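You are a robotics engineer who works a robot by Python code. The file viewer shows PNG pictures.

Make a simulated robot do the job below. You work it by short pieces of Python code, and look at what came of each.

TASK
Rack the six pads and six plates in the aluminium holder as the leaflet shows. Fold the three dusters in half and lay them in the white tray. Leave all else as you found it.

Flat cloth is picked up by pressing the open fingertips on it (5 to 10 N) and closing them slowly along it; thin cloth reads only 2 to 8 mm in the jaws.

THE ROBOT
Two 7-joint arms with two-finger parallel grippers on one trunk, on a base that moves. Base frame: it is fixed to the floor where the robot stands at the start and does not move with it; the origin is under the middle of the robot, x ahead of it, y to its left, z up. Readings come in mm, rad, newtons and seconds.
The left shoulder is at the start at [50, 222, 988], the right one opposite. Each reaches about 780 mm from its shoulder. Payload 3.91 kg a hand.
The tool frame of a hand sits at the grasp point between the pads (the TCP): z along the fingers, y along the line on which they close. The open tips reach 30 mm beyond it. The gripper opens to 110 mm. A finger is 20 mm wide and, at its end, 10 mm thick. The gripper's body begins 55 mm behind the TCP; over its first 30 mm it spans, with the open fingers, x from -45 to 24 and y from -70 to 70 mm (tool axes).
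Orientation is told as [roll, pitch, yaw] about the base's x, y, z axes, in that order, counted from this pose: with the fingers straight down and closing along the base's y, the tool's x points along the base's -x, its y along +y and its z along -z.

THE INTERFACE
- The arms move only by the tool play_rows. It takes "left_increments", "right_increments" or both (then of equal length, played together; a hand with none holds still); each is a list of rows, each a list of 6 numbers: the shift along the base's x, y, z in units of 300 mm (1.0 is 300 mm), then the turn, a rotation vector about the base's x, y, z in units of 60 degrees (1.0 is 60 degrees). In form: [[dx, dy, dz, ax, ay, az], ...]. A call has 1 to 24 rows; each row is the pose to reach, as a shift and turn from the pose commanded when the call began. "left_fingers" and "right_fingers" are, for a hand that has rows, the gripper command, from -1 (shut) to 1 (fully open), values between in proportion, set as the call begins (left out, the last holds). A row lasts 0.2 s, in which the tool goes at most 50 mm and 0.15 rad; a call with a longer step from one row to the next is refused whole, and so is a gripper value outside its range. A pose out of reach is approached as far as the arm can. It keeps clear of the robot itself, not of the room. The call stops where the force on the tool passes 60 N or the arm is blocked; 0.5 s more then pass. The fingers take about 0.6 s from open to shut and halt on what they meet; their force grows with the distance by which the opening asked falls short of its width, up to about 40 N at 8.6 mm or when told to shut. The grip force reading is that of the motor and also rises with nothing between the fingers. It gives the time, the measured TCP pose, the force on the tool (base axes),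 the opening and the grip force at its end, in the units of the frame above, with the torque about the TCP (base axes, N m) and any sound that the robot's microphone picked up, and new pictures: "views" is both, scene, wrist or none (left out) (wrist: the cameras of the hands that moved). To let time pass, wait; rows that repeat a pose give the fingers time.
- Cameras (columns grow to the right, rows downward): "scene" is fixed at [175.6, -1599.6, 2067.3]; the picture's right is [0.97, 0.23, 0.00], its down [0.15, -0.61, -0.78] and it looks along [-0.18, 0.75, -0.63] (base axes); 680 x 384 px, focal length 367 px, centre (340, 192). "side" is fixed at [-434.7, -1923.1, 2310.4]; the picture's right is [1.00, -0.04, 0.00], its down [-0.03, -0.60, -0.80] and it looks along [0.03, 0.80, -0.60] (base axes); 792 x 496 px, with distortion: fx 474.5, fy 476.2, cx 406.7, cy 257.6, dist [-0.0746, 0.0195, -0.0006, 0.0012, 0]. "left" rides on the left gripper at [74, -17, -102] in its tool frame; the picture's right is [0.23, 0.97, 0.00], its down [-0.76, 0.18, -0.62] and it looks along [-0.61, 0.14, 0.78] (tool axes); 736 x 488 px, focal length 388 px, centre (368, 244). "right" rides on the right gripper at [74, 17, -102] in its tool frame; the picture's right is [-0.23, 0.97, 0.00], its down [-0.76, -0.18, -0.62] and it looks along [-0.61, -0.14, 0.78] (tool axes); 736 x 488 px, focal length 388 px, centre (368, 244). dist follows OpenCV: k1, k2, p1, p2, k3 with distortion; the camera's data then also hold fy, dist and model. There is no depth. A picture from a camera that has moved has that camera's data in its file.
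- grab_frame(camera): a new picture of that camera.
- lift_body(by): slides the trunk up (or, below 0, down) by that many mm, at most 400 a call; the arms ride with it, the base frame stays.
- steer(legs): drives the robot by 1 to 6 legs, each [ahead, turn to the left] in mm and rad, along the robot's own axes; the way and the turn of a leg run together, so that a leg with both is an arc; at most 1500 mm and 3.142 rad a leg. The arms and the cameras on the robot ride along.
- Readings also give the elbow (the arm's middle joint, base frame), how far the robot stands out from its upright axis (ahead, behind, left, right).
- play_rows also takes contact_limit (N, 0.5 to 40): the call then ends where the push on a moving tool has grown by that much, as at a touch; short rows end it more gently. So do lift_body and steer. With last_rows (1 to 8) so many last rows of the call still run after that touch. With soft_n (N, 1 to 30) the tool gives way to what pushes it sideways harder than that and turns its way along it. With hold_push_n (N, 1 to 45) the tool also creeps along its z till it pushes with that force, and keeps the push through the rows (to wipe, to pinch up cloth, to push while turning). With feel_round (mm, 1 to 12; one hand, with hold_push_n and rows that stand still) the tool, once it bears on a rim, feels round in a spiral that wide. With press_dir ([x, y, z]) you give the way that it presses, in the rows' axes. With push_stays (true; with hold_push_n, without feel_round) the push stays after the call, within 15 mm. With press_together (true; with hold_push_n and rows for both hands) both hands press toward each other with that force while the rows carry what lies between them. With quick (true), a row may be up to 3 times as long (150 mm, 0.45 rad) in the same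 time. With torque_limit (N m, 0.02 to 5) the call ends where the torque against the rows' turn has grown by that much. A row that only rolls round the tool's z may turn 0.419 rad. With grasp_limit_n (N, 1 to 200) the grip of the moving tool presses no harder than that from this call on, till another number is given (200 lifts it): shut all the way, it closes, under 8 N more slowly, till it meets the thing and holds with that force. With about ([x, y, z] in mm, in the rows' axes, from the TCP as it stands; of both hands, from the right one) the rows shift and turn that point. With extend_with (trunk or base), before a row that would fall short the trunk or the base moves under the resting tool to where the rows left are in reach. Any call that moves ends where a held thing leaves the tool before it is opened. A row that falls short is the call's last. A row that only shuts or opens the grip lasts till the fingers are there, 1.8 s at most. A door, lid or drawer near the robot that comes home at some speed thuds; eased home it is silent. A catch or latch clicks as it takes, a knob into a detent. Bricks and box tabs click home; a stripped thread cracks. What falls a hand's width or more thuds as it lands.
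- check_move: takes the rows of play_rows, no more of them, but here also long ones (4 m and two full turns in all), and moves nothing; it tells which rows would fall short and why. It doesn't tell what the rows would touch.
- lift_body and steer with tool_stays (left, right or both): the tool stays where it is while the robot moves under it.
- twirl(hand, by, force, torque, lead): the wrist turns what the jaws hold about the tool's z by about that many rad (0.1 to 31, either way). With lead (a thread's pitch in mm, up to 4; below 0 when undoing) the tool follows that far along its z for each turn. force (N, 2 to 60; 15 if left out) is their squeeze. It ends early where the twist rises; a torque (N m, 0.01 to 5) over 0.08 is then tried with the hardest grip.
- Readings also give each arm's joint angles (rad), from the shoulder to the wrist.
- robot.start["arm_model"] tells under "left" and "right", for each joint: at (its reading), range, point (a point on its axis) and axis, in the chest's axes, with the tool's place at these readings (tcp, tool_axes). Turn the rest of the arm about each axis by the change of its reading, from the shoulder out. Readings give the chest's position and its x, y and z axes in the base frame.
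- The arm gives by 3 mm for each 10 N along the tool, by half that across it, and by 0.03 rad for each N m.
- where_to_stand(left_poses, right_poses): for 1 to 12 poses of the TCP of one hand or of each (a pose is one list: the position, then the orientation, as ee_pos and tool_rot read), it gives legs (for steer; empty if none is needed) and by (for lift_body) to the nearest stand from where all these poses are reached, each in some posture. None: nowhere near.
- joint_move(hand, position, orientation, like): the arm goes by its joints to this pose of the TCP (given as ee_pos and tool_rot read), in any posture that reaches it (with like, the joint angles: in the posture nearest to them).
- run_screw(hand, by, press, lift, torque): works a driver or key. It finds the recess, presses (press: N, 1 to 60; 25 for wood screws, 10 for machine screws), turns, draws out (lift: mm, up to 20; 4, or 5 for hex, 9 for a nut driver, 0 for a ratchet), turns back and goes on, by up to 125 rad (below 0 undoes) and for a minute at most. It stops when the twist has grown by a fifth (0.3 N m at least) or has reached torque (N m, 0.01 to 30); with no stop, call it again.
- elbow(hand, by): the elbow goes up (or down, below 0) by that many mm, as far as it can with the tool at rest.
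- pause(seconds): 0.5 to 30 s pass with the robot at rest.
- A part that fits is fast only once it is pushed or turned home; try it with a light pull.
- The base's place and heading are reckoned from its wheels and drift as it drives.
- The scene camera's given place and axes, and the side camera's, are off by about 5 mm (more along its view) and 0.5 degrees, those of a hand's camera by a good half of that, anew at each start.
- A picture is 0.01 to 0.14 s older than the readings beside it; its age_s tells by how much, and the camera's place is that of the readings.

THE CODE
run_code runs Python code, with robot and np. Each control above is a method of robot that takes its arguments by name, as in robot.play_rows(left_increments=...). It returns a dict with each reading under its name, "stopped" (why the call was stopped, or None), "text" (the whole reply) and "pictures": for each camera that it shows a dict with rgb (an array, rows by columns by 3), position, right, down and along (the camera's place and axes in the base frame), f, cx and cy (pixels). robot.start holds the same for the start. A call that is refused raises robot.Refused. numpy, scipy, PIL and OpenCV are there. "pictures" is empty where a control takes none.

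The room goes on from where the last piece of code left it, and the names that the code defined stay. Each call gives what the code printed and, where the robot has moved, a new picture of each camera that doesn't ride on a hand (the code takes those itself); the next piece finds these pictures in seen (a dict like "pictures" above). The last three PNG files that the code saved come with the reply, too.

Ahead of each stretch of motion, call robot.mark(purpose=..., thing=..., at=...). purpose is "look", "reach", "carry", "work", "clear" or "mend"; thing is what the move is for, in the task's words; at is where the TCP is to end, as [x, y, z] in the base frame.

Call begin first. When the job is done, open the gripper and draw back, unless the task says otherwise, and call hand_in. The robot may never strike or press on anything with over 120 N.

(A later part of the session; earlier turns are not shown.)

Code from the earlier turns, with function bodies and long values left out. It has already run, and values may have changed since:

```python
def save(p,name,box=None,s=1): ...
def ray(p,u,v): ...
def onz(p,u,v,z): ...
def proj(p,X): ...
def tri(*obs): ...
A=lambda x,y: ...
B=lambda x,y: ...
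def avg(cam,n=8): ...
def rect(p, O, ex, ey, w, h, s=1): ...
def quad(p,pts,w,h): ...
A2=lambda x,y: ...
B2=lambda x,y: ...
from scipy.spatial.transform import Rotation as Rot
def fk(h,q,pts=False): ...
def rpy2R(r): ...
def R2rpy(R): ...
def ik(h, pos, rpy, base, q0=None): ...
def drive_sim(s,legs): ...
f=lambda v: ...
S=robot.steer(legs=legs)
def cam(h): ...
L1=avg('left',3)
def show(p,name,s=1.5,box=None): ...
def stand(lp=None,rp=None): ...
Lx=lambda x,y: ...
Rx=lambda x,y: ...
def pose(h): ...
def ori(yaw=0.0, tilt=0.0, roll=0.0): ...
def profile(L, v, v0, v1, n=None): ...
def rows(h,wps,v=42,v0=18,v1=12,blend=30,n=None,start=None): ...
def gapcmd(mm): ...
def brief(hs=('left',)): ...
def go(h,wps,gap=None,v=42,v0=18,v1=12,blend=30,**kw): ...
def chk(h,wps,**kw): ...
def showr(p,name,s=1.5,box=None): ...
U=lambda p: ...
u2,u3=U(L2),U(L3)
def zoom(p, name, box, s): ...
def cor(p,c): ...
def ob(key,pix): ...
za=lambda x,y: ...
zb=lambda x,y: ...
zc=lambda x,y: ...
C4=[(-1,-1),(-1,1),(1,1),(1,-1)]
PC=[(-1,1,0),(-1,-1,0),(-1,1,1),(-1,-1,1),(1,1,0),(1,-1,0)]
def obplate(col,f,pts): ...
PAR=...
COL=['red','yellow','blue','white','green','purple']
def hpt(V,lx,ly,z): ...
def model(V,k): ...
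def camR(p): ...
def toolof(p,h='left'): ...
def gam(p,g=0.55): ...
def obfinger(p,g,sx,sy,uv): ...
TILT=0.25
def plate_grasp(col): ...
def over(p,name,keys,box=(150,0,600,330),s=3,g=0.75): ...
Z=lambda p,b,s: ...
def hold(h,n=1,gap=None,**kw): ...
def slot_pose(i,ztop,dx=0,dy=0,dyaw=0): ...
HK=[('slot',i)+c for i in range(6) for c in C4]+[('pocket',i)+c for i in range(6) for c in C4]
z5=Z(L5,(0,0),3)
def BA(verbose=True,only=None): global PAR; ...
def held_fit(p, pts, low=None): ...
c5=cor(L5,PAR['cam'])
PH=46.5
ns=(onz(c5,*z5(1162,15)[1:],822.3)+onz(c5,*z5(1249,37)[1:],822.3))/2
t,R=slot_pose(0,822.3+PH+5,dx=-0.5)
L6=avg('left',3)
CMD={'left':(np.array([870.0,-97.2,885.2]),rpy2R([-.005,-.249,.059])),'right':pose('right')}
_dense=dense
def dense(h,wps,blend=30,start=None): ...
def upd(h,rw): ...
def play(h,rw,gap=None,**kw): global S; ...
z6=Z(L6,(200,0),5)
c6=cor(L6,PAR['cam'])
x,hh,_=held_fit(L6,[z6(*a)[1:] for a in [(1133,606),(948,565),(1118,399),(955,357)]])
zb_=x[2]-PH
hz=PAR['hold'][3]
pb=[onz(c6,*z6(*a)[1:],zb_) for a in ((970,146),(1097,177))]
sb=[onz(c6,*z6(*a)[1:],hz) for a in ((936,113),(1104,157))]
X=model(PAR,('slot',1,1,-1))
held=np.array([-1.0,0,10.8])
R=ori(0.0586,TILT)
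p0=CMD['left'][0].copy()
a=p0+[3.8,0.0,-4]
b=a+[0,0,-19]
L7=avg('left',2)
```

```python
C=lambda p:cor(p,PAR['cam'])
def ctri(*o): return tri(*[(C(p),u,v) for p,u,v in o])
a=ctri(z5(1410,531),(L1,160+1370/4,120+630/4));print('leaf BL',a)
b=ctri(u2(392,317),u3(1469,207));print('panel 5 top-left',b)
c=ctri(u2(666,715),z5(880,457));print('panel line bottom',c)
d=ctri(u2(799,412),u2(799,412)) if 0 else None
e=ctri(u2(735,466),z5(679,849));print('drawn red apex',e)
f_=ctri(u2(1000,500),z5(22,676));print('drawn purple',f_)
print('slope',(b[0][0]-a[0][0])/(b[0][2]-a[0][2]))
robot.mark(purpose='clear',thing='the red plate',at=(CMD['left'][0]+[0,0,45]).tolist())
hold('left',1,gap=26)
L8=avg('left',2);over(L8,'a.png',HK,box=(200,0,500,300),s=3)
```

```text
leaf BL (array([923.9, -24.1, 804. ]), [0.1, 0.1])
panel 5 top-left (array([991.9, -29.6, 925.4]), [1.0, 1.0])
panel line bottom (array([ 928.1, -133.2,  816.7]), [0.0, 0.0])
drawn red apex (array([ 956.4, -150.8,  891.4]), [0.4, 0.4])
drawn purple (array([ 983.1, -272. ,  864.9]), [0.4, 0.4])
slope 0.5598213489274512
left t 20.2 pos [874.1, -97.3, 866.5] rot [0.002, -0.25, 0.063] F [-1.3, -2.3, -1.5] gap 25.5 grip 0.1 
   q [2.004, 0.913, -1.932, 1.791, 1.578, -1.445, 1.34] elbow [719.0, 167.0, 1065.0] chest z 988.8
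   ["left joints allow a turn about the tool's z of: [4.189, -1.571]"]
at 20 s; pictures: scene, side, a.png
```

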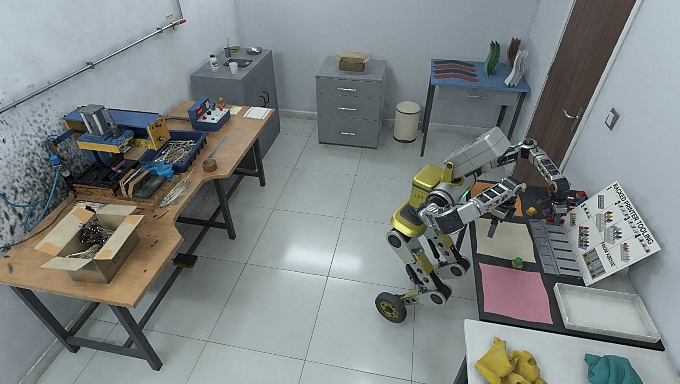

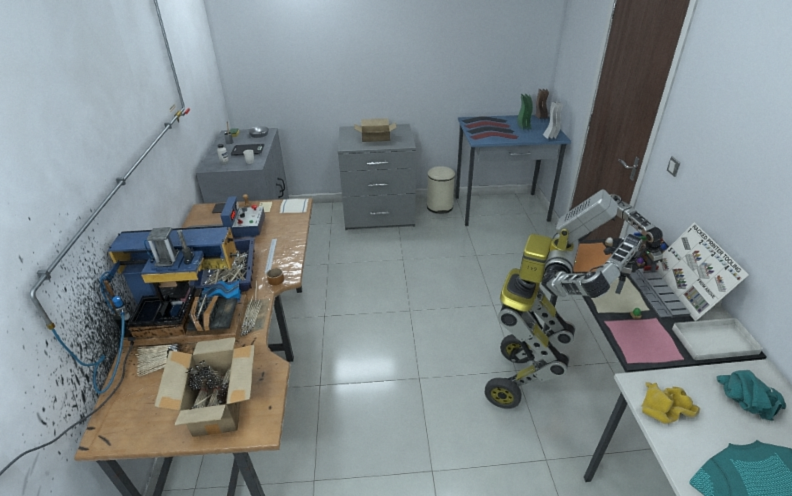

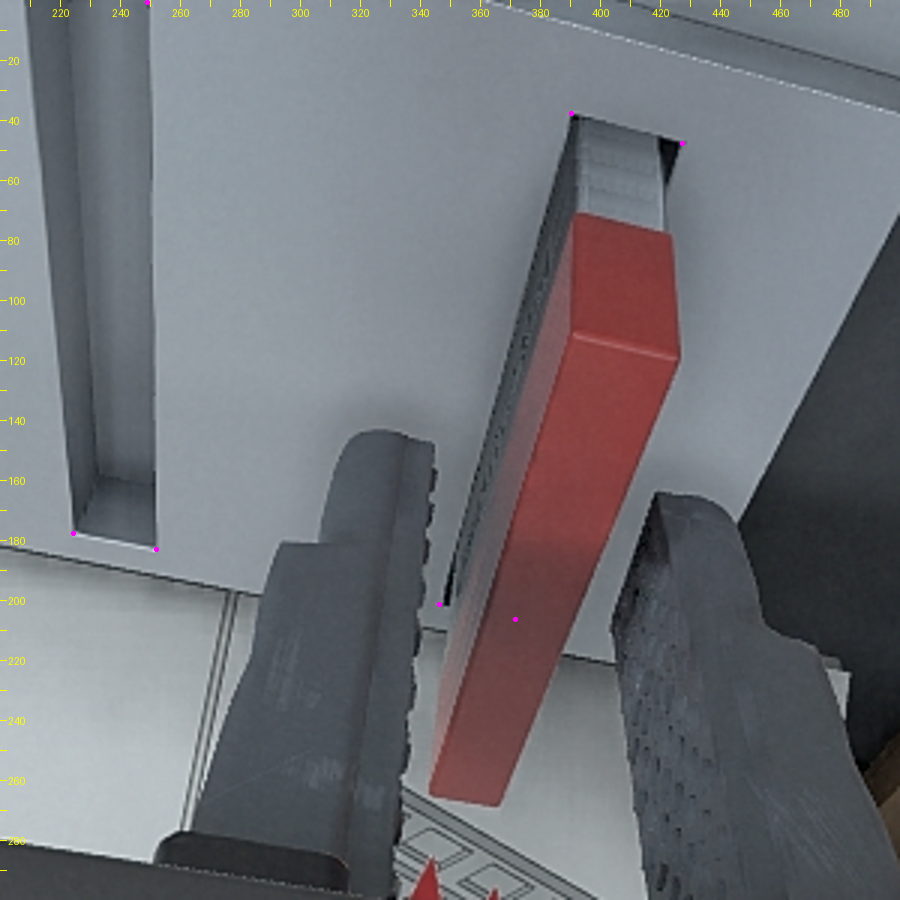

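```python
z8=Z(L8,(200,0),3)
ob(('slot',0,-1,-1),z8(573,116));ob(('slot',0,-1,1),z8(683,144));ob(('slot',1,1,-1),z8(74,533));ob(('slot',1,1,1),z8(156,549));ob(('slot',0,1,-1),z8(442,605))
BA(False);print(PAR['hold'],PAR['cam'])
PH=50
def fetch_plate(col,back=0.,via=None):
    global held,TILT
    q=PAR['pl_'+col];R=ori(0.059,TILT);top=np.array([q[0],q[1],PAR['pl'][2]])
    g=top-[0,0,9]-R[:,2]*20.5-back*np.array([np.cos(.059),np.sin(.059),0])
    p0,Rp=CMD['left']
    wp=[(p0+[0,0,42],Rp)]+(via or [])+[(g+[-2,0,44],R),(g,R)]
    robot.mark(purpose='reach',thing='the %s plate'%col,at=g.tolist())
    go('left',wp,gap=26,v0=12,v1=8,blend=20)
    assert not S['stopped']
    p=cam('left')
    hold('left',1,gap=0)
    pg,Rg=pose('left');held=Rg.T@(top-pg);print('held',held)
    return p
def carry_plate(col):
    i=COL.index(col);t,R=slot_pose(i,PAR['hold'][3]+PH+6)
    robot.mark(purpose='carry',thing='the %s plate'%col,at=(t-[0,0,19]).tolist())
    p0,Rp=CMD['left'];top=max(p0[2]+70,0)
    a=p0+[0,0,70];c=np.r_[t[:2],top-4];wp=[(a,Rp)]
    if t[1]<-120:
        m=np.array([t[0]+(8 if i<3 else 0),-45,top]);wp.append((m,R));bl=[25,60,25]
    else: bl=[25,25]
    wp+=[(c,R),(t,R)]
    go('left',wp,blend=bl,v0=12,v1=6)
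    assert not S['stopped']
    return avg('left',2)
Ly0=fetch_plate('yellow',14)
assert 8<S['left_finger_gap']<11
Ly1=carry_plate('yellow')
over(Ly0,'a.png',[('plate',c)+k for c in COL[1:] for k in PC],box=(150,0,600,330),s=2)
over(Ly1,'b.png',HK,box=(200,0,500,220),s=5)
```

```text
rms px 0.65 worst [(('plate', 'purple', -1, 1, 0), 2.2), (('plate', 'blue', -1, -1, 0), 2.1), (('plate', 'white', -1, 1, 0), 1.8), (('plate', 'green', -1, -1, 0), 1.7), (('plate', 'white', -1, -1, 0), 1.6)]
[877.4 -97.4  58.8 819.   56.   77.1  12.2 -78.  810.8  38.5] [-3.4  1.1  5.1 -0.2 -1.4  2.6]
left t 22.3 pos [943.6, 17.4, 864.6] rot [0.002, -0.248, 0.054] F [0.1, -1.4, -2.4] gap 25.5 grip 0.1 
   q [1.984, 1.124, -1.93, 1.576, 1.548, -1.435, 0.92] elbow [693.0, 219.0, 1041.0] chest z 988.8
   ["left joints allow a turn about the tool's z of: [3.84, -2.094]"]
left t 22.8 pos [943.6, 17.2, 864.5] rot [0.0, -0.25, 0.054] F [0.1, -0.3, -1.5] gap 9.4 grip 40.2 
   q [1.984, 1.124, -1.93, 1.578, 1.548, -1.435, 0.92] elbow [693.0, 219.0, 1041.0] chest z 988.8
   ["left joints allow a turn about the tool's z of: [3.84, -2.094]"]
held [-15.9  -0.1  14.7]
left t 25.5 pos [861.7, -154.3, 884.8] rot [0.002, -0.246, 0.054] F [-0.3, -1.2, -4.9] gap 9.4 grip 40.2 
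   q [2.007, 0.738, -1.894, 1.714, 1.639, -1.471, 1.421] elbow [732.0, 119.0, 1081.1] chest z 988.3
   ["left joints allow a turn about the tool's z of: [4.363, -1.571]"]
at 25 s; pictures: scene, side, a.png, b.png
```

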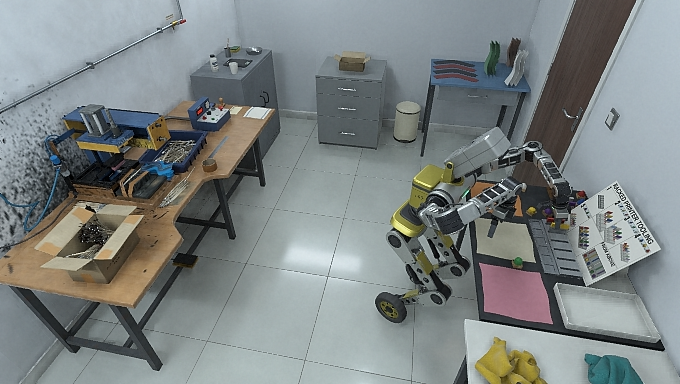

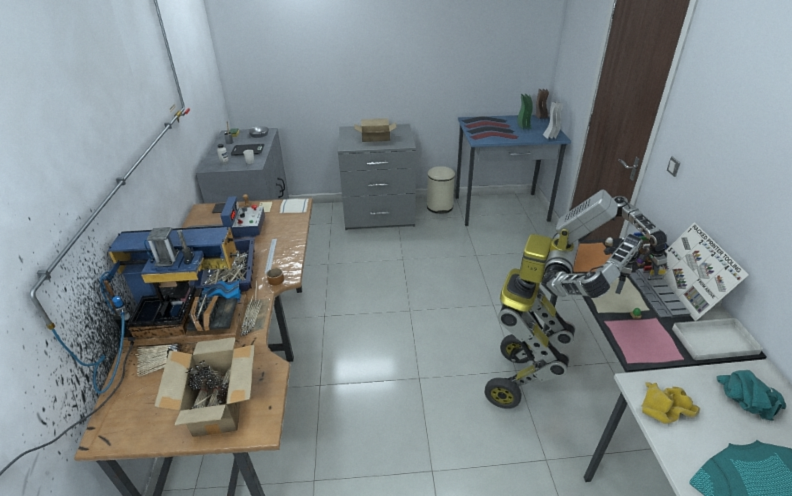

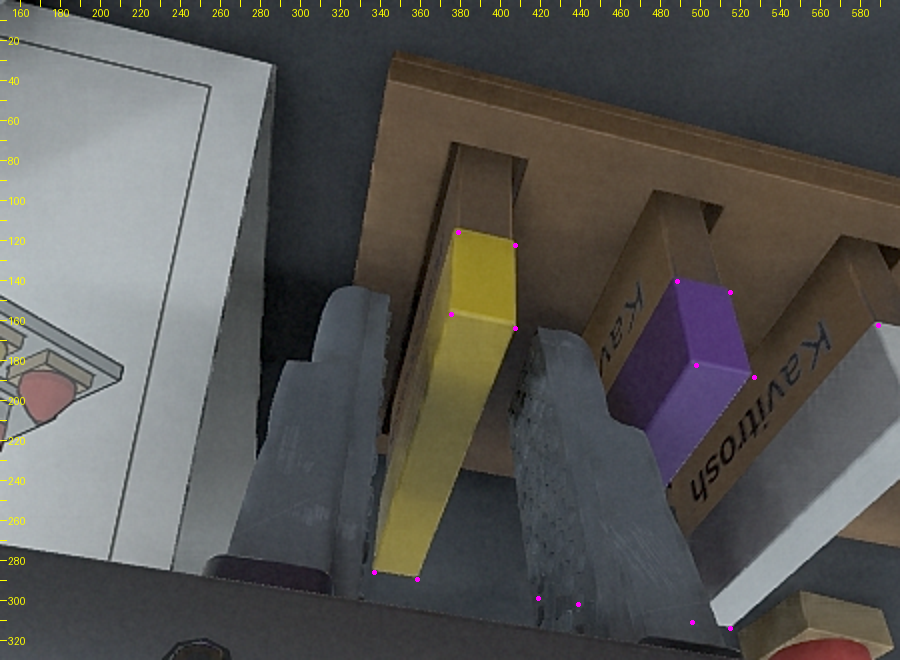

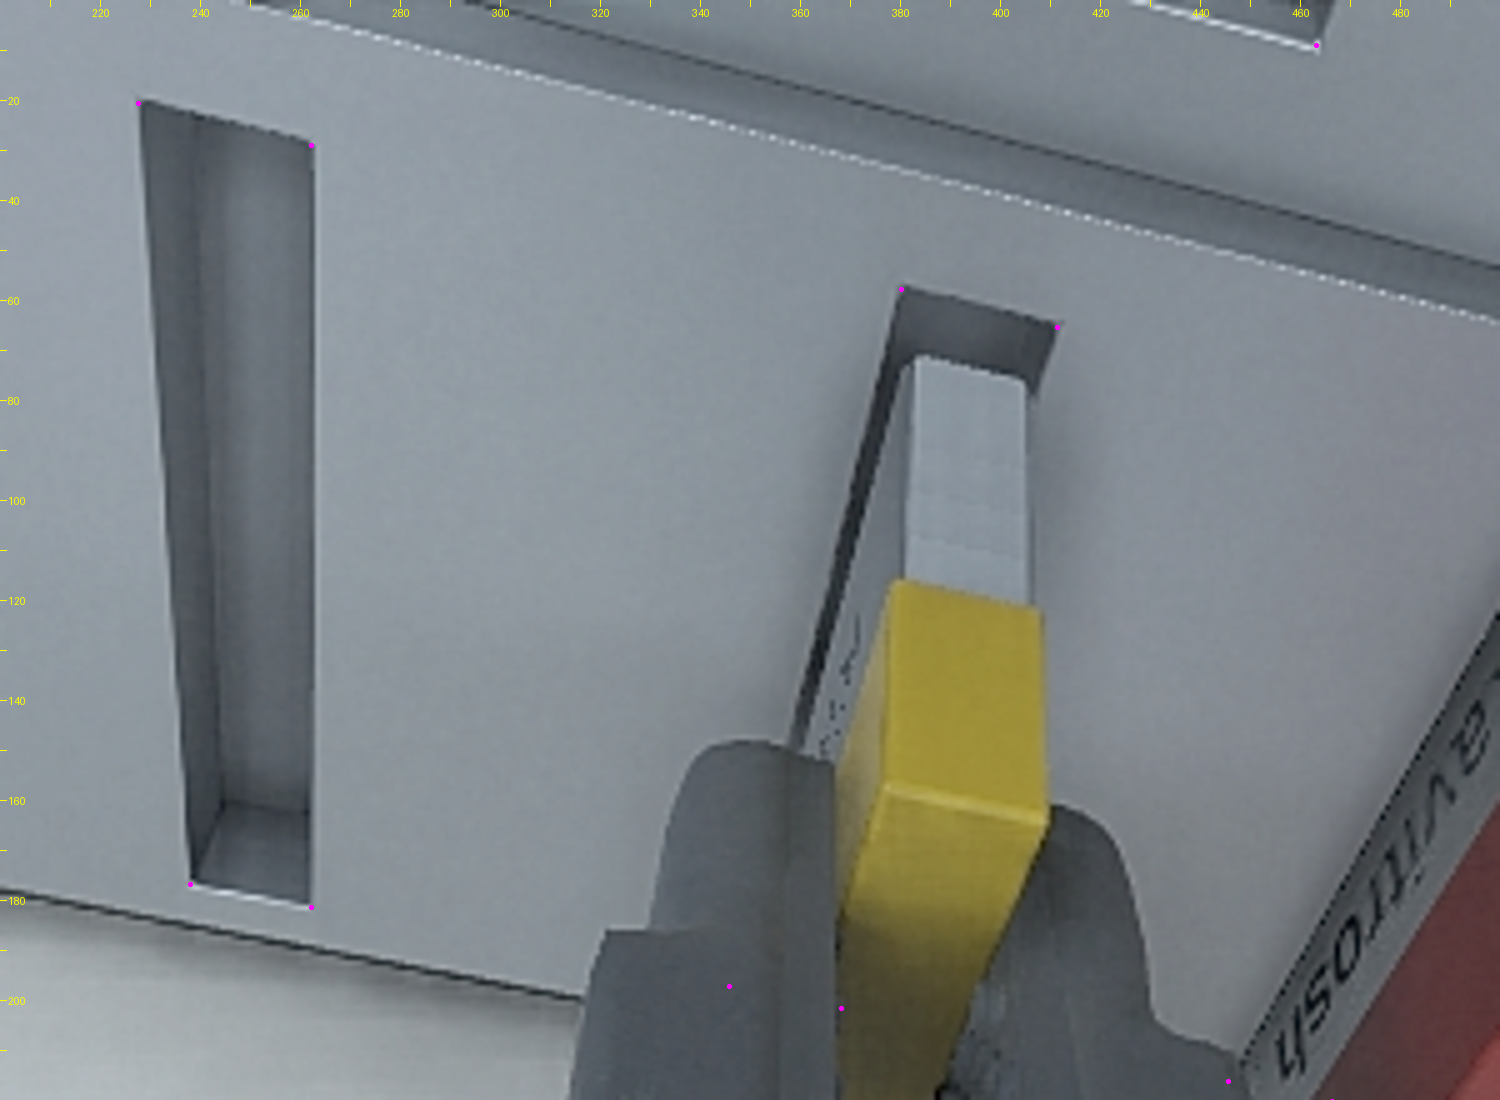

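```python
def plate_off(p,col,pa,pb_,sa=None,sb=None):
    i=COL.index(col);cp=C(p);t,R=toolof(p);zb_=(t+R@held)[2]-PH;hz=PAR['hold'][3]
    pm=(onz(cp,*pa,zb_)+onz(cp,*pb_,zb_))/2
    sm=model(PAR,('slot',i,-1,0)) if sa is None else (onz(cp,*sa,hz)+onz(cp,*sb,hz))/2
    d=sm[:2]+[1.3,0]-pm[:2];print('plate',pm,'slot',sm,'shift',d);return d
def seat_plate(col,d=(0,0)):
    p0,R=CMD['left'];pm,Rm=pose('left');top=(pm+Rm@held)[2];drop=top-855.6
    a=p0+[d[0],d[1],-3.5];b=p0+[d[0],d[1],-drop]
    go('left',[(a,R),(b,R)],v=5,v0=4,v1=3,blend=2,contact_limit=7)
    pm,Rm=pose('left');top=(pm+Rm@held)[2];print('top now',top)
    assert top<858.5
    robot.mark(purpose='clear',thing='the %s plate'%col,at=(CMD['left'][0]+[0,0,42]).tolist())
    hold('left',1,gap=26)
    return cam('left')
def plate_pred(p):
    t,R=toolof(p);Rp=R@ori(0,TILT).T
    return [t+R@np.array([held[0],0,held[2]])+Rp@[sx*37.3,sy*4.6,-dz] for sx in (-1,1) for sy in (-1,1) for dz in (0,PH)]
zz=Z(Ly1,(200,0),5)
d=plate_off(Ly1,'yellow',zz(912,353)[1:],zz(1030,381)[1:],zz(901,284)[1:],zz(1062,324)[1:])
assert np.abs(d).max()<2
Ly2=seat_plate('yellow',d)
Lb0=fetch_plate('blue',8,via=[([885,-20,915],ori(0.059,TILT))])
assert 8<S['left_finger_gap']<11
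Lb1=carry_plate('blue')
over(Ly2,'a.png',HK,box=(200,0,550,330),s=2)
over(Lb0,'b.png',[('plate',c)+k for c in COL[2:] for k in PC],box=(150,0,600,330),s=2)
over(Lb1,'c.png',HK+plate_pred(Lb1),box=(200,0,500,220),s=5)
```

```text
plate [ 843.9 -155.7  824.5] slot [ 841.8 -155.6  819. ] shift [-0.8  0.1]
left t 26.8 pos [861.3, -153.8, 865.9] rot [0.002, -0.246, 0.054] F [-2.0, -2.7, -5.2] gap 9.4 grip 40.4 
   q [1.972, 0.745, -1.906, 1.733, 1.606, -1.44, 1.438] elbow [735.0, 120.0, 1073.0] chest z 988.3
   ["left joints allow a turn about the tool's z of: [4.363, -1.571]"]
top now 855.504194363454
left t 27.4 pos [861.2, -154.0, 866.4] rot [0.002, -0.248, 0.054] F [-0.7, -1.1, -1.5] gap 25.5 grip 0.1 
   q [1.972, 0.745, -1.904, 1.733, 1.606, -1.44, 1.44] elbow [735.0, 120.0, 1073.0] chest z 988.3
   ["left joints allow a turn about the tool's z of: [4.363, -1.571]"]
left t 30.6 pos [938.3, 207.0, 864.5] rot [0.002, -0.246, 0.054] F [-1.9, -0.8, -2.1] gap 25.5 grip 0.0 
   q [2.056, 1.492, -1.897, 1.443, 1.484, -1.508, 0.428] elbow [621.0, 291.0, 1003.0] chest z 988.8
   ["left joints allow a turn about the tool's z of: [3.316, -2.443]"]
left t 31.2 pos [938.3, 206.7, 864.6] rot [0.002, -0.246, 0.052] F [-1.7, -1.8, -1.3] gap 9.4 grip 39.8 
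   q [2.056, 1.494, -1.897, 1.445, 1.484, -1.508, 0.428] elbow [621.0, 291.0, 1003.0] chest z 988.8
   ["left joints allow a turn about the tool's z of: [3.316, -2.443]"]
held [-10.6  -0.1  13.4]
left t 34.8 pos [870.4, -209.6, 884.3] rot [0.002, -0.248, 0.054] F [-1.5, -2.1, -3.6] gap 9.4 grip 40.0 
   q [1.958, 0.555, -1.873, 1.536, 1.656, -1.461, 1.428] elbow [742.0, 64.0, 1083.0] chest z 989.4
   ["left joints allow a turn about the tool's z of: [4.363, -1.571]"]
at 35 s; pictures: scene, side, a.png, b.png, c.png
```

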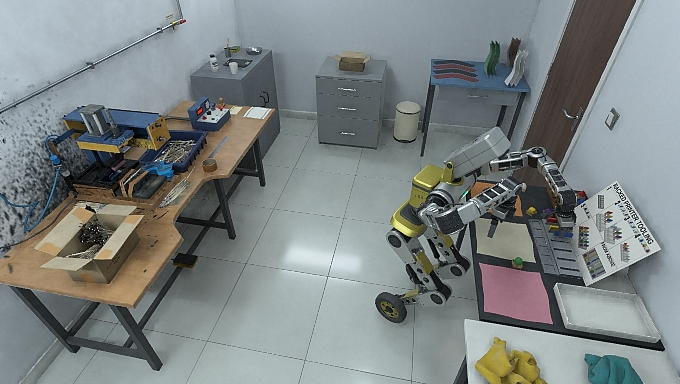

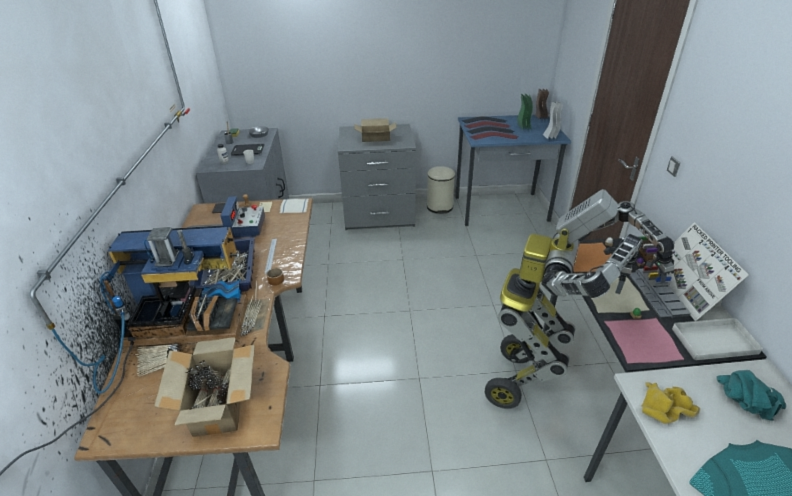

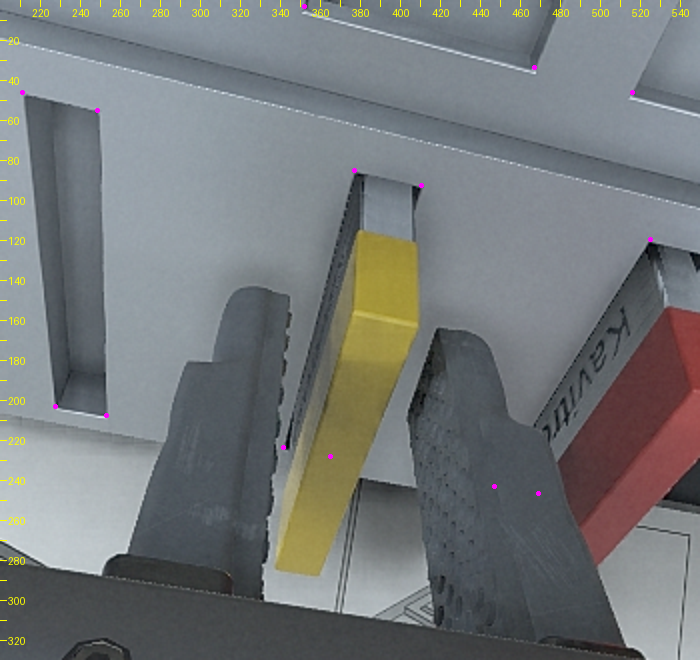

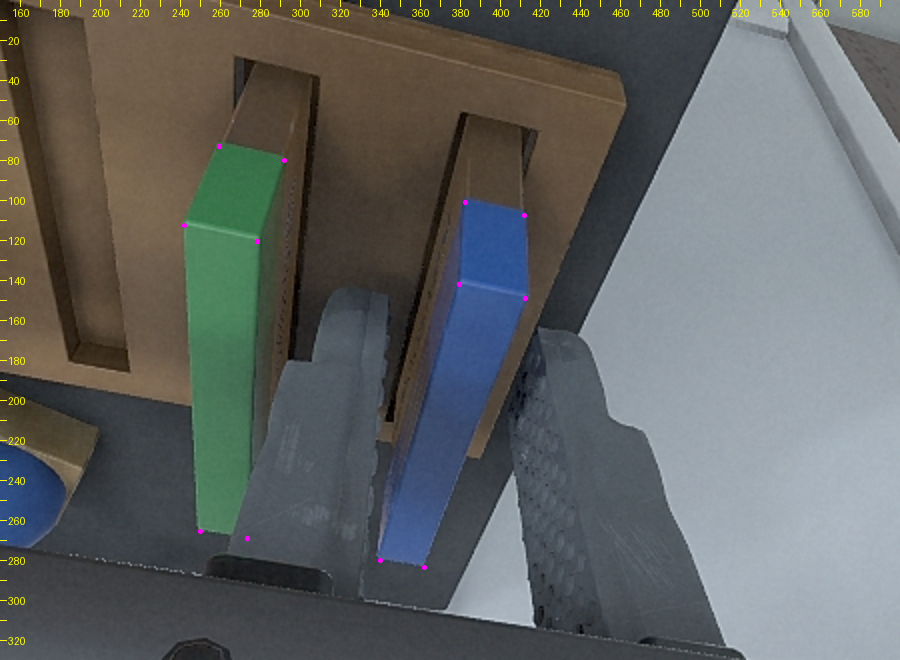

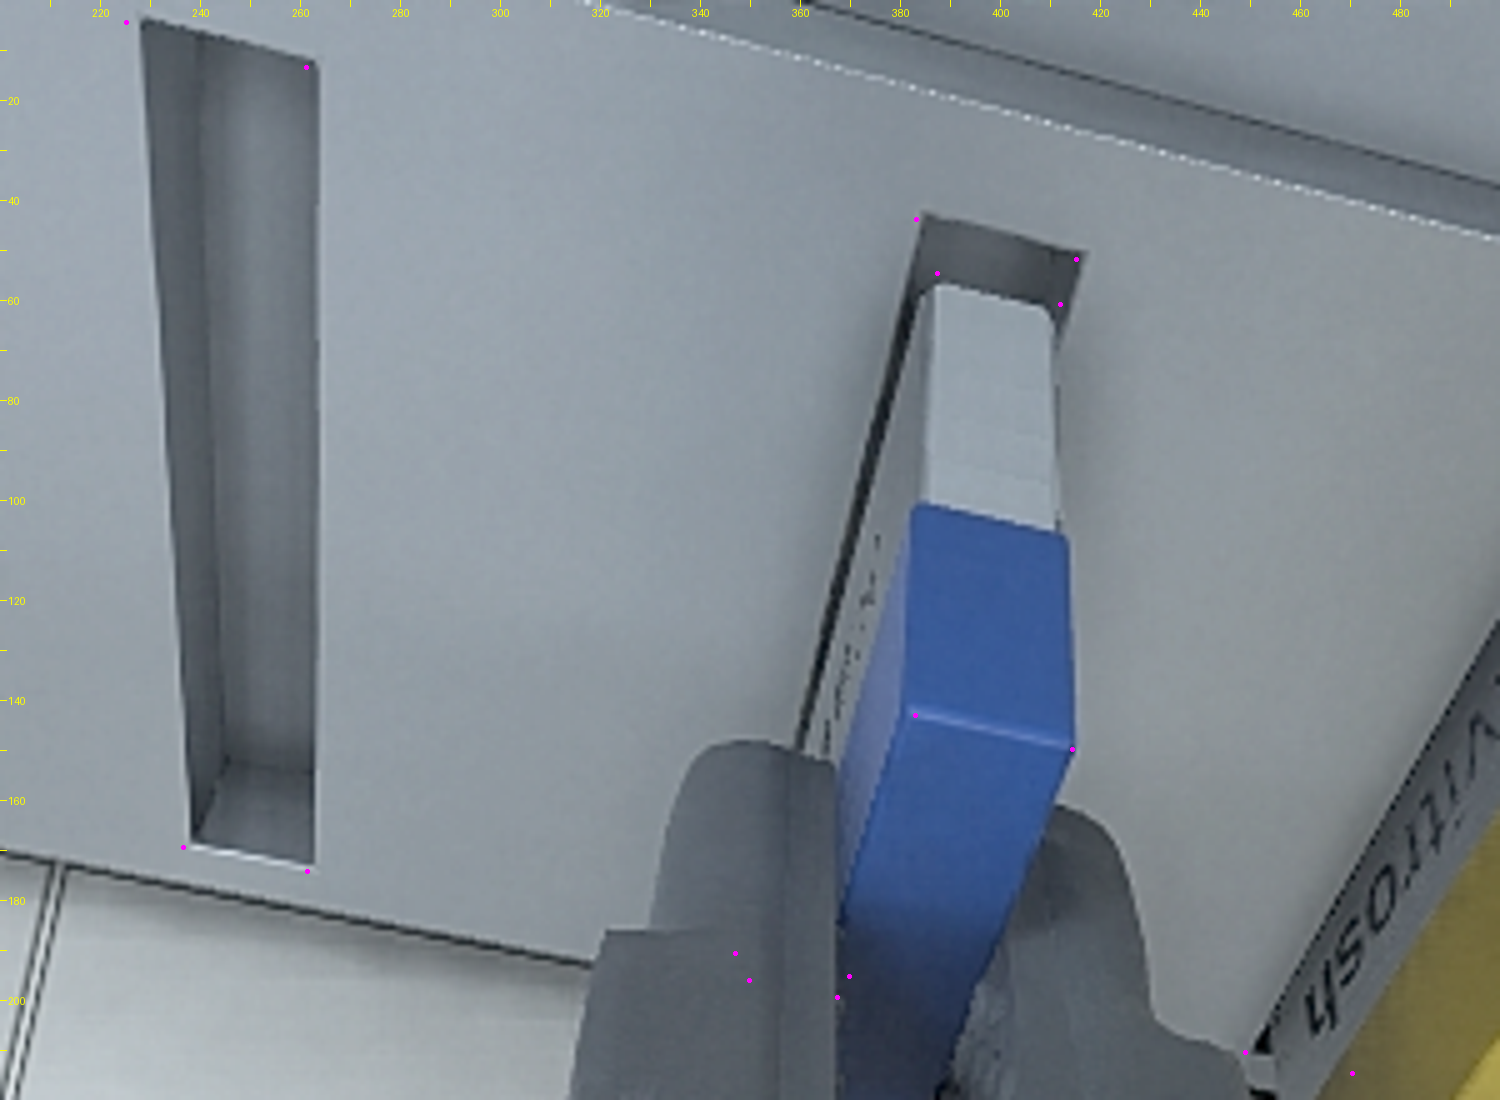

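```python
def slotobs(p,z,i,sa,sb,nb=None):
    ob(('slot',i,-1,-1),z(*sa));ob(('slot',i,-1,1),z(*sb))
    if nb:
        for c,uv in zip(C4,nb):
            if uv: ob(('slot',i+1)+c,z(*uv))
zz=Z(Lb1,(200,0),5)
d=plate_off(Lb1,'blue',zz(932,283)[1:],zz(1053,310)[1:],zz(923,211)[1:],zz(1089,253)[1:])
slotobs(Lb1,zz,2,(923,211),(1089,253),[(140,17),(317,61),(315,867),(191,845)])
slotobs(Ly1,Z(Ly1,(200,0),5),1,(901,284),(1062,324),[(138,98),(314,143),(312,908),(191,885)])
BA(False);print(PAR['hold'],PAR['cam'])
for tl in (0.25,0.35):
    for z in (866,931):
        q,e=ik('left',[878,-378,z],[0,-tl,0.059],(322,-141.3,-0.434,988));print(tl,z,np.round(q,2).tolist(),round(e,1))
assert np.abs(d).max()<2
Lb2=seat_plate('blue',d)
Lw0=fetch_plate('white',8,via=[([885,-40,915],ori(0.059,TILT))])
assert 8<S['left_finger_gap']<11
Lw1=carry_plate('white')
over(Lb2,'a.png',HK,box=(200,0,550,330),s=2)
over(Lw0,'b.png',[('plate',c)+k for c in COL[3:] for k in PC],box=(150,0,600,330),s=2)
over(Lw1,'c.png',HK+plate_pred(Lw1),box=(200,0,500,220),s=5)
```

```text
plate [ 847.2 -211.2  823.8] slot [ 844.7 -211.1  819. ] shift [-1.2  0.2]
rms px 0.64 worst [(('plate', 'purple', -1, 1, 0), 2.2), (('plate', 'blue', -1, -1, 0), 2.1), (('plate', 'green', -1, -1, 0), 1.8), (('plate', 'white', -1, 1, 0), 1.7), (('plate', 'white', -1, -1, 0), 1.6)]
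[877.2 -97.4  58.1 819.   55.9  77.1  12.3 -78.  810.9  38.5] [-3.4  1.2  5.1  0.5 -1.3  3. ]
0.25 866 [1.84, -0.09, -1.97, 0.71, 1.83, -1.43, 1.25] 0.0
0.25 931 [1.92, -0.15, -1.94, 0.56, 1.88, -1.55, 1.15] 0.0
0.35 866 [1.87, -0.07, -1.99, 0.83, 1.74, -1.38, 1.35] 0.0
0.35 931 [1.96, -0.1, -1.96, 0.72, 1.81, -1.48, 1.26] 0.0
left t 36.1 pos [869.2, -210.2, 866.8] rot [0.0, -0.25, 0.056] F [0.0, -1.6, -3.7] gap 9.4 grip 39.5 
   q [1.929, 0.559, -1.881, 1.555, 1.627, -1.433, 1.45] elbow [745.0, 64.0, 1076.0] chest z 989.4
   ["left joints allow a turn about the tool's z of: [4.363, -1.571]"]
top now 856.4347919718977
left t 36.7 pos [869.3, -210.3, 867.1] rot [0.0, -0.25, 0.056] F [-1.2, -1.9, -0.9] gap 25.5 grip 0.1 
   q [1.929, 0.559, -1.881, 1.553, 1.627, -1.431, 1.45] elbow [745.0, 64.0, 1075.0] chest z 989.5
   ["left joints allow a turn about the tool's z of: [4.363, -1.571]"]
left t 39.8 pos [944.5, 93.4, 864.6] rot [0.0, -0.248, 0.054] F [2.1, -2.3, -3.2] gap 25.5 grip 0.0 
   q [2.011, 1.295, -1.922, 1.56, 1.518, -1.463, 0.738] elbow [662.0, 256.0, 1025.0] chest z 988.8
   ["left joints allow a turn about the tool's z of: [3.665, -2.269]"]
left t 40.3 pos [944.7, 93.2, 864.6] rot [0.0, -0.248, 0.054] F [0.6, -1.5, -2.7] gap 9.4 grip 40.0 
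   q [2.011, 1.295, -1.922, 1.559, 1.52, -1.463, 0.738] elbow [663.0, 256.0, 1025.0] chest z 988.8
   ["left joints allow a turn about the tool's z of: [3.665, -2.269]"]
held [-10.4  -0.2  13.3]
left t 43.8 pos [873.1, -266.0, 884.8] rot [0.002, -0.248, 0.056] F [-0.6, -1.3, -3.9] gap 9.4 grip 40.2 
   q [1.929, 0.365, -1.868, 1.332, 1.689, -1.457, 1.415] elbow [741.0, 7.0, 1083.0] chest z 988.4
   ["left joints allow a turn about the tool's z of: [4.363, -1.571]"]
at 44 s; pictures: scene, side, a.png, b.png, c.png
```

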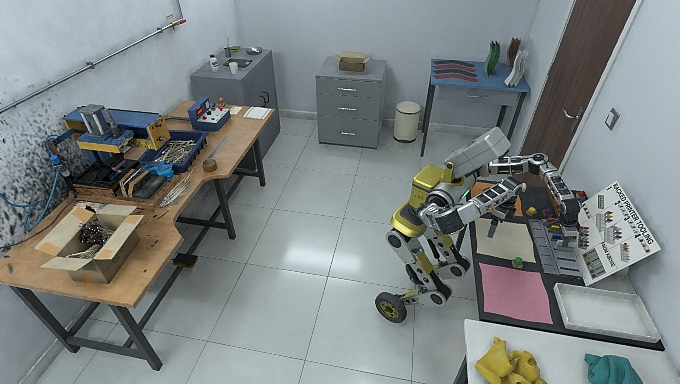

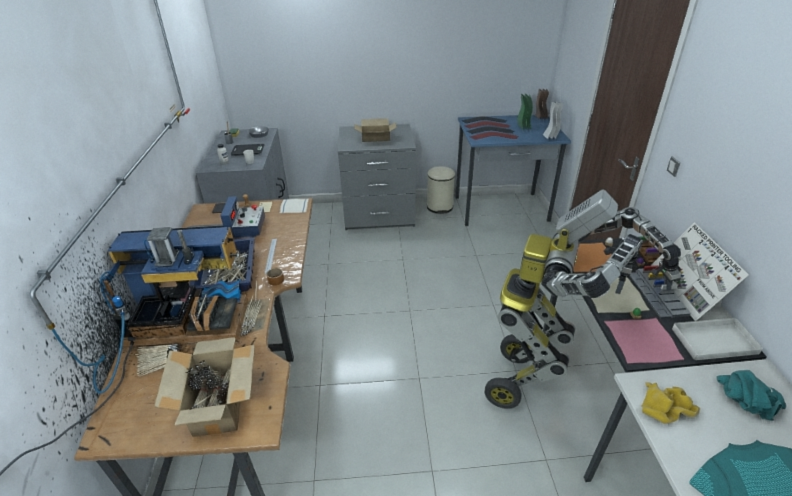

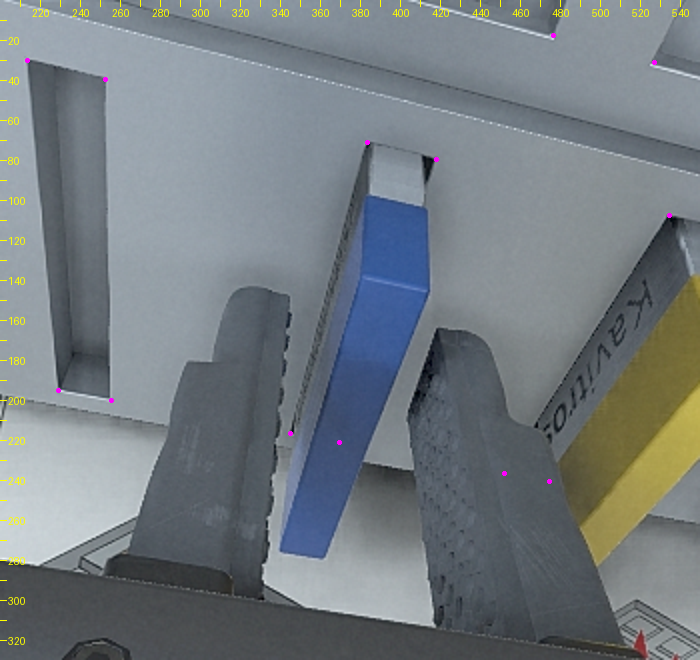

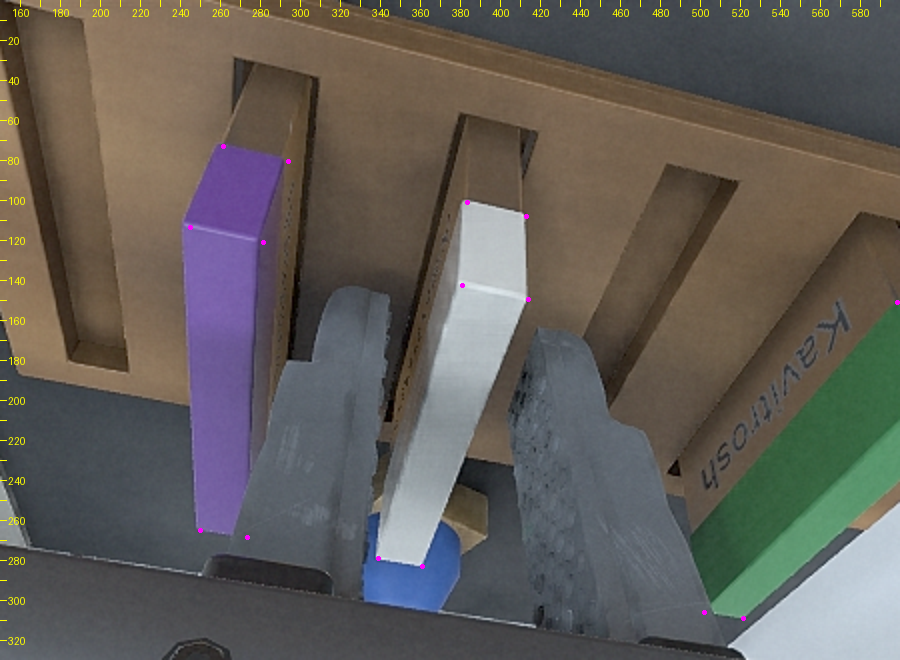

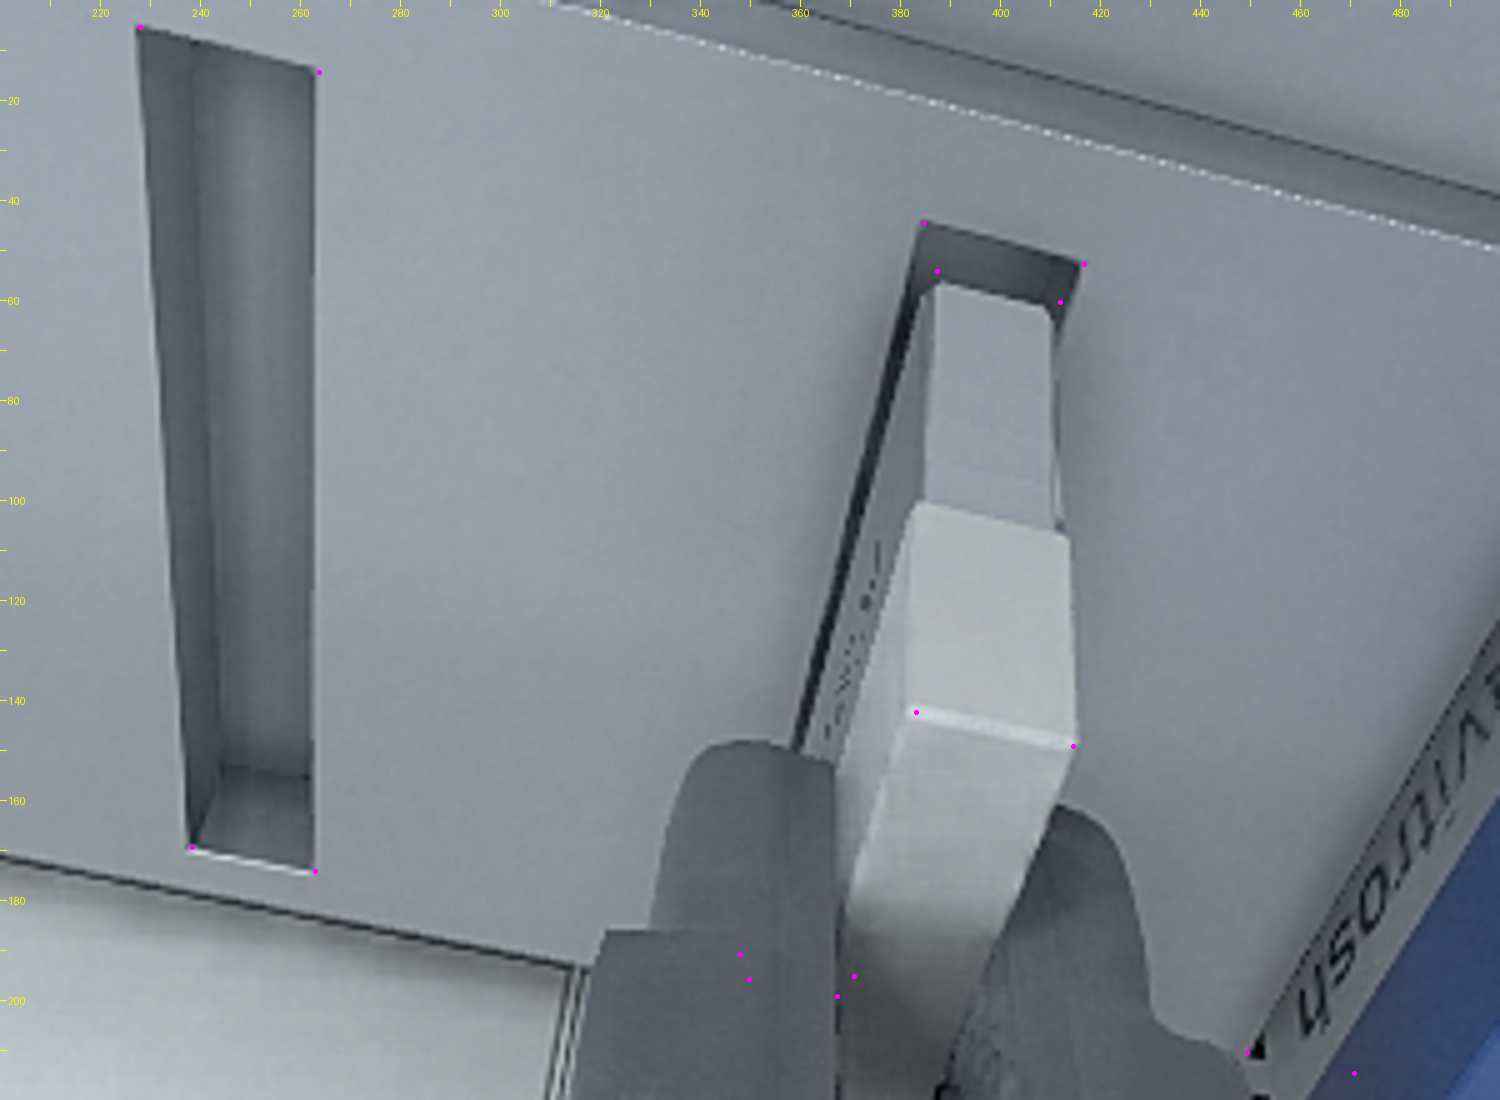

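```python
zz=Z(Lw1,(200,0),5)
slotobs(Lw1,zz,3,(920,219),(1086,261),[(135,25),(317,69),(313,875),(188,850)])
BA(False);print(PAR['hold'])
Lw2=seat_plate('white',(-0.3,0))
TILT=0.30
Lg0=fetch_plate('green',8,via=[([885,-40,915],ori(0.059,0.28))])
assert 8<S['left_finger_gap']<11
Lg1=carry_plate('green')
over(Lw2,'a.png',HK,box=(200,0,550,330),s=2)
over(Lg0,'b.png',[('plate',c)+k for c in COL[4:] for k in PC],box=(150,0,600,330),s=2)
over(Lg1,'c.png',HK+plate_pred(Lg1),box=(200,0,500,220),s=5)
```

```text
rms px 0.63 worst [(('plate', 'purple', -1, 1, 0), 2.2), (('plate', 'blue', -1, -1, 0), 2.1), (('plate', 'green', -1, -1, 0), 1.8), (('plate', 'white', -1, 1, 0), 1.7), (('plate', 'white', -1, -1, 0), 1.6)]
[877.2 -97.4  57.7 819.   56.   77.2  12.3 -78.  810.9  38.5]
left t 45.3 pos [872.8, -265.5, 866.1] rot [0.002, -0.248, 0.054] F [-2.0, -2.0, -3.6] gap 9.4 grip 40.1 
   q [1.899, 0.37, -1.876, 1.351, 1.662, -1.429, 1.435] elbow [744.0, 8.0, 1074.0] chest z 988.4
   ["left joints allow a turn about the tool's z of: [4.363, -1.571]"]
top now 855.7296437739147
left t 45.8 pos [873.1, -265.6, 866.4] rot [0.0, -0.248, 0.056] F [-1.7, -0.5, -2.2] gap 25.5 grip 0.0 
   q [1.897, 0.37, -1.876, 1.349, 1.662, -1.429, 1.433] elbow [744.0, 8.0, 1074.0] chest z 988.4
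   ["left joints allow a turn about the tool's z of: [4.363, -1.571]"]
left t 49.4 pos [940.0, 169.3, 863.8] rot [0.002, -0.3, 0.054] F [-0.9, -2.1, -2.1] gap 25.5 grip 0.1 
   q [2.016, 1.473, -1.874, 1.555, 1.449, -1.459, 0.562] elbow [625.0, 288.0, 1004.0] chest z 988.9
   ["left joints allow a turn about the tool's z of: [3.491, -2.443]"]
left t 50.0 pos [940.0, 168.4, 864.5] rot [0.002, -0.3, 0.054] F [-0.8, -1.6, -0.1] gap 9.4 grip 39.8 
   q [2.016, 1.473, -1.873, 1.555, 1.45, -1.459, 0.564] elbow [626.0, 287.0, 1004.0] chest z 989.0
   ["left joints allow a turn about the tool's z of: [3.491, -2.443]"]
held [-10.2   0.2  13.9]
left t 54.1 pos [876.3, -321.4, 884.7] rot [0.003, -0.299, 0.054] F [-1.1, -1.5, -5.4] gap 9.4 grip 40.5 
   q [1.843, 0.182, -1.772, 1.115, 1.581, -1.508, 1.403] elbow [735.0, -49.0, 1064.0] chest z 988.6
   ["left joints allow a turn about the tool's z of: [4.363, -1.571]"]
at 54 s; pictures: scene, side, a.png, b.png, c.png
```

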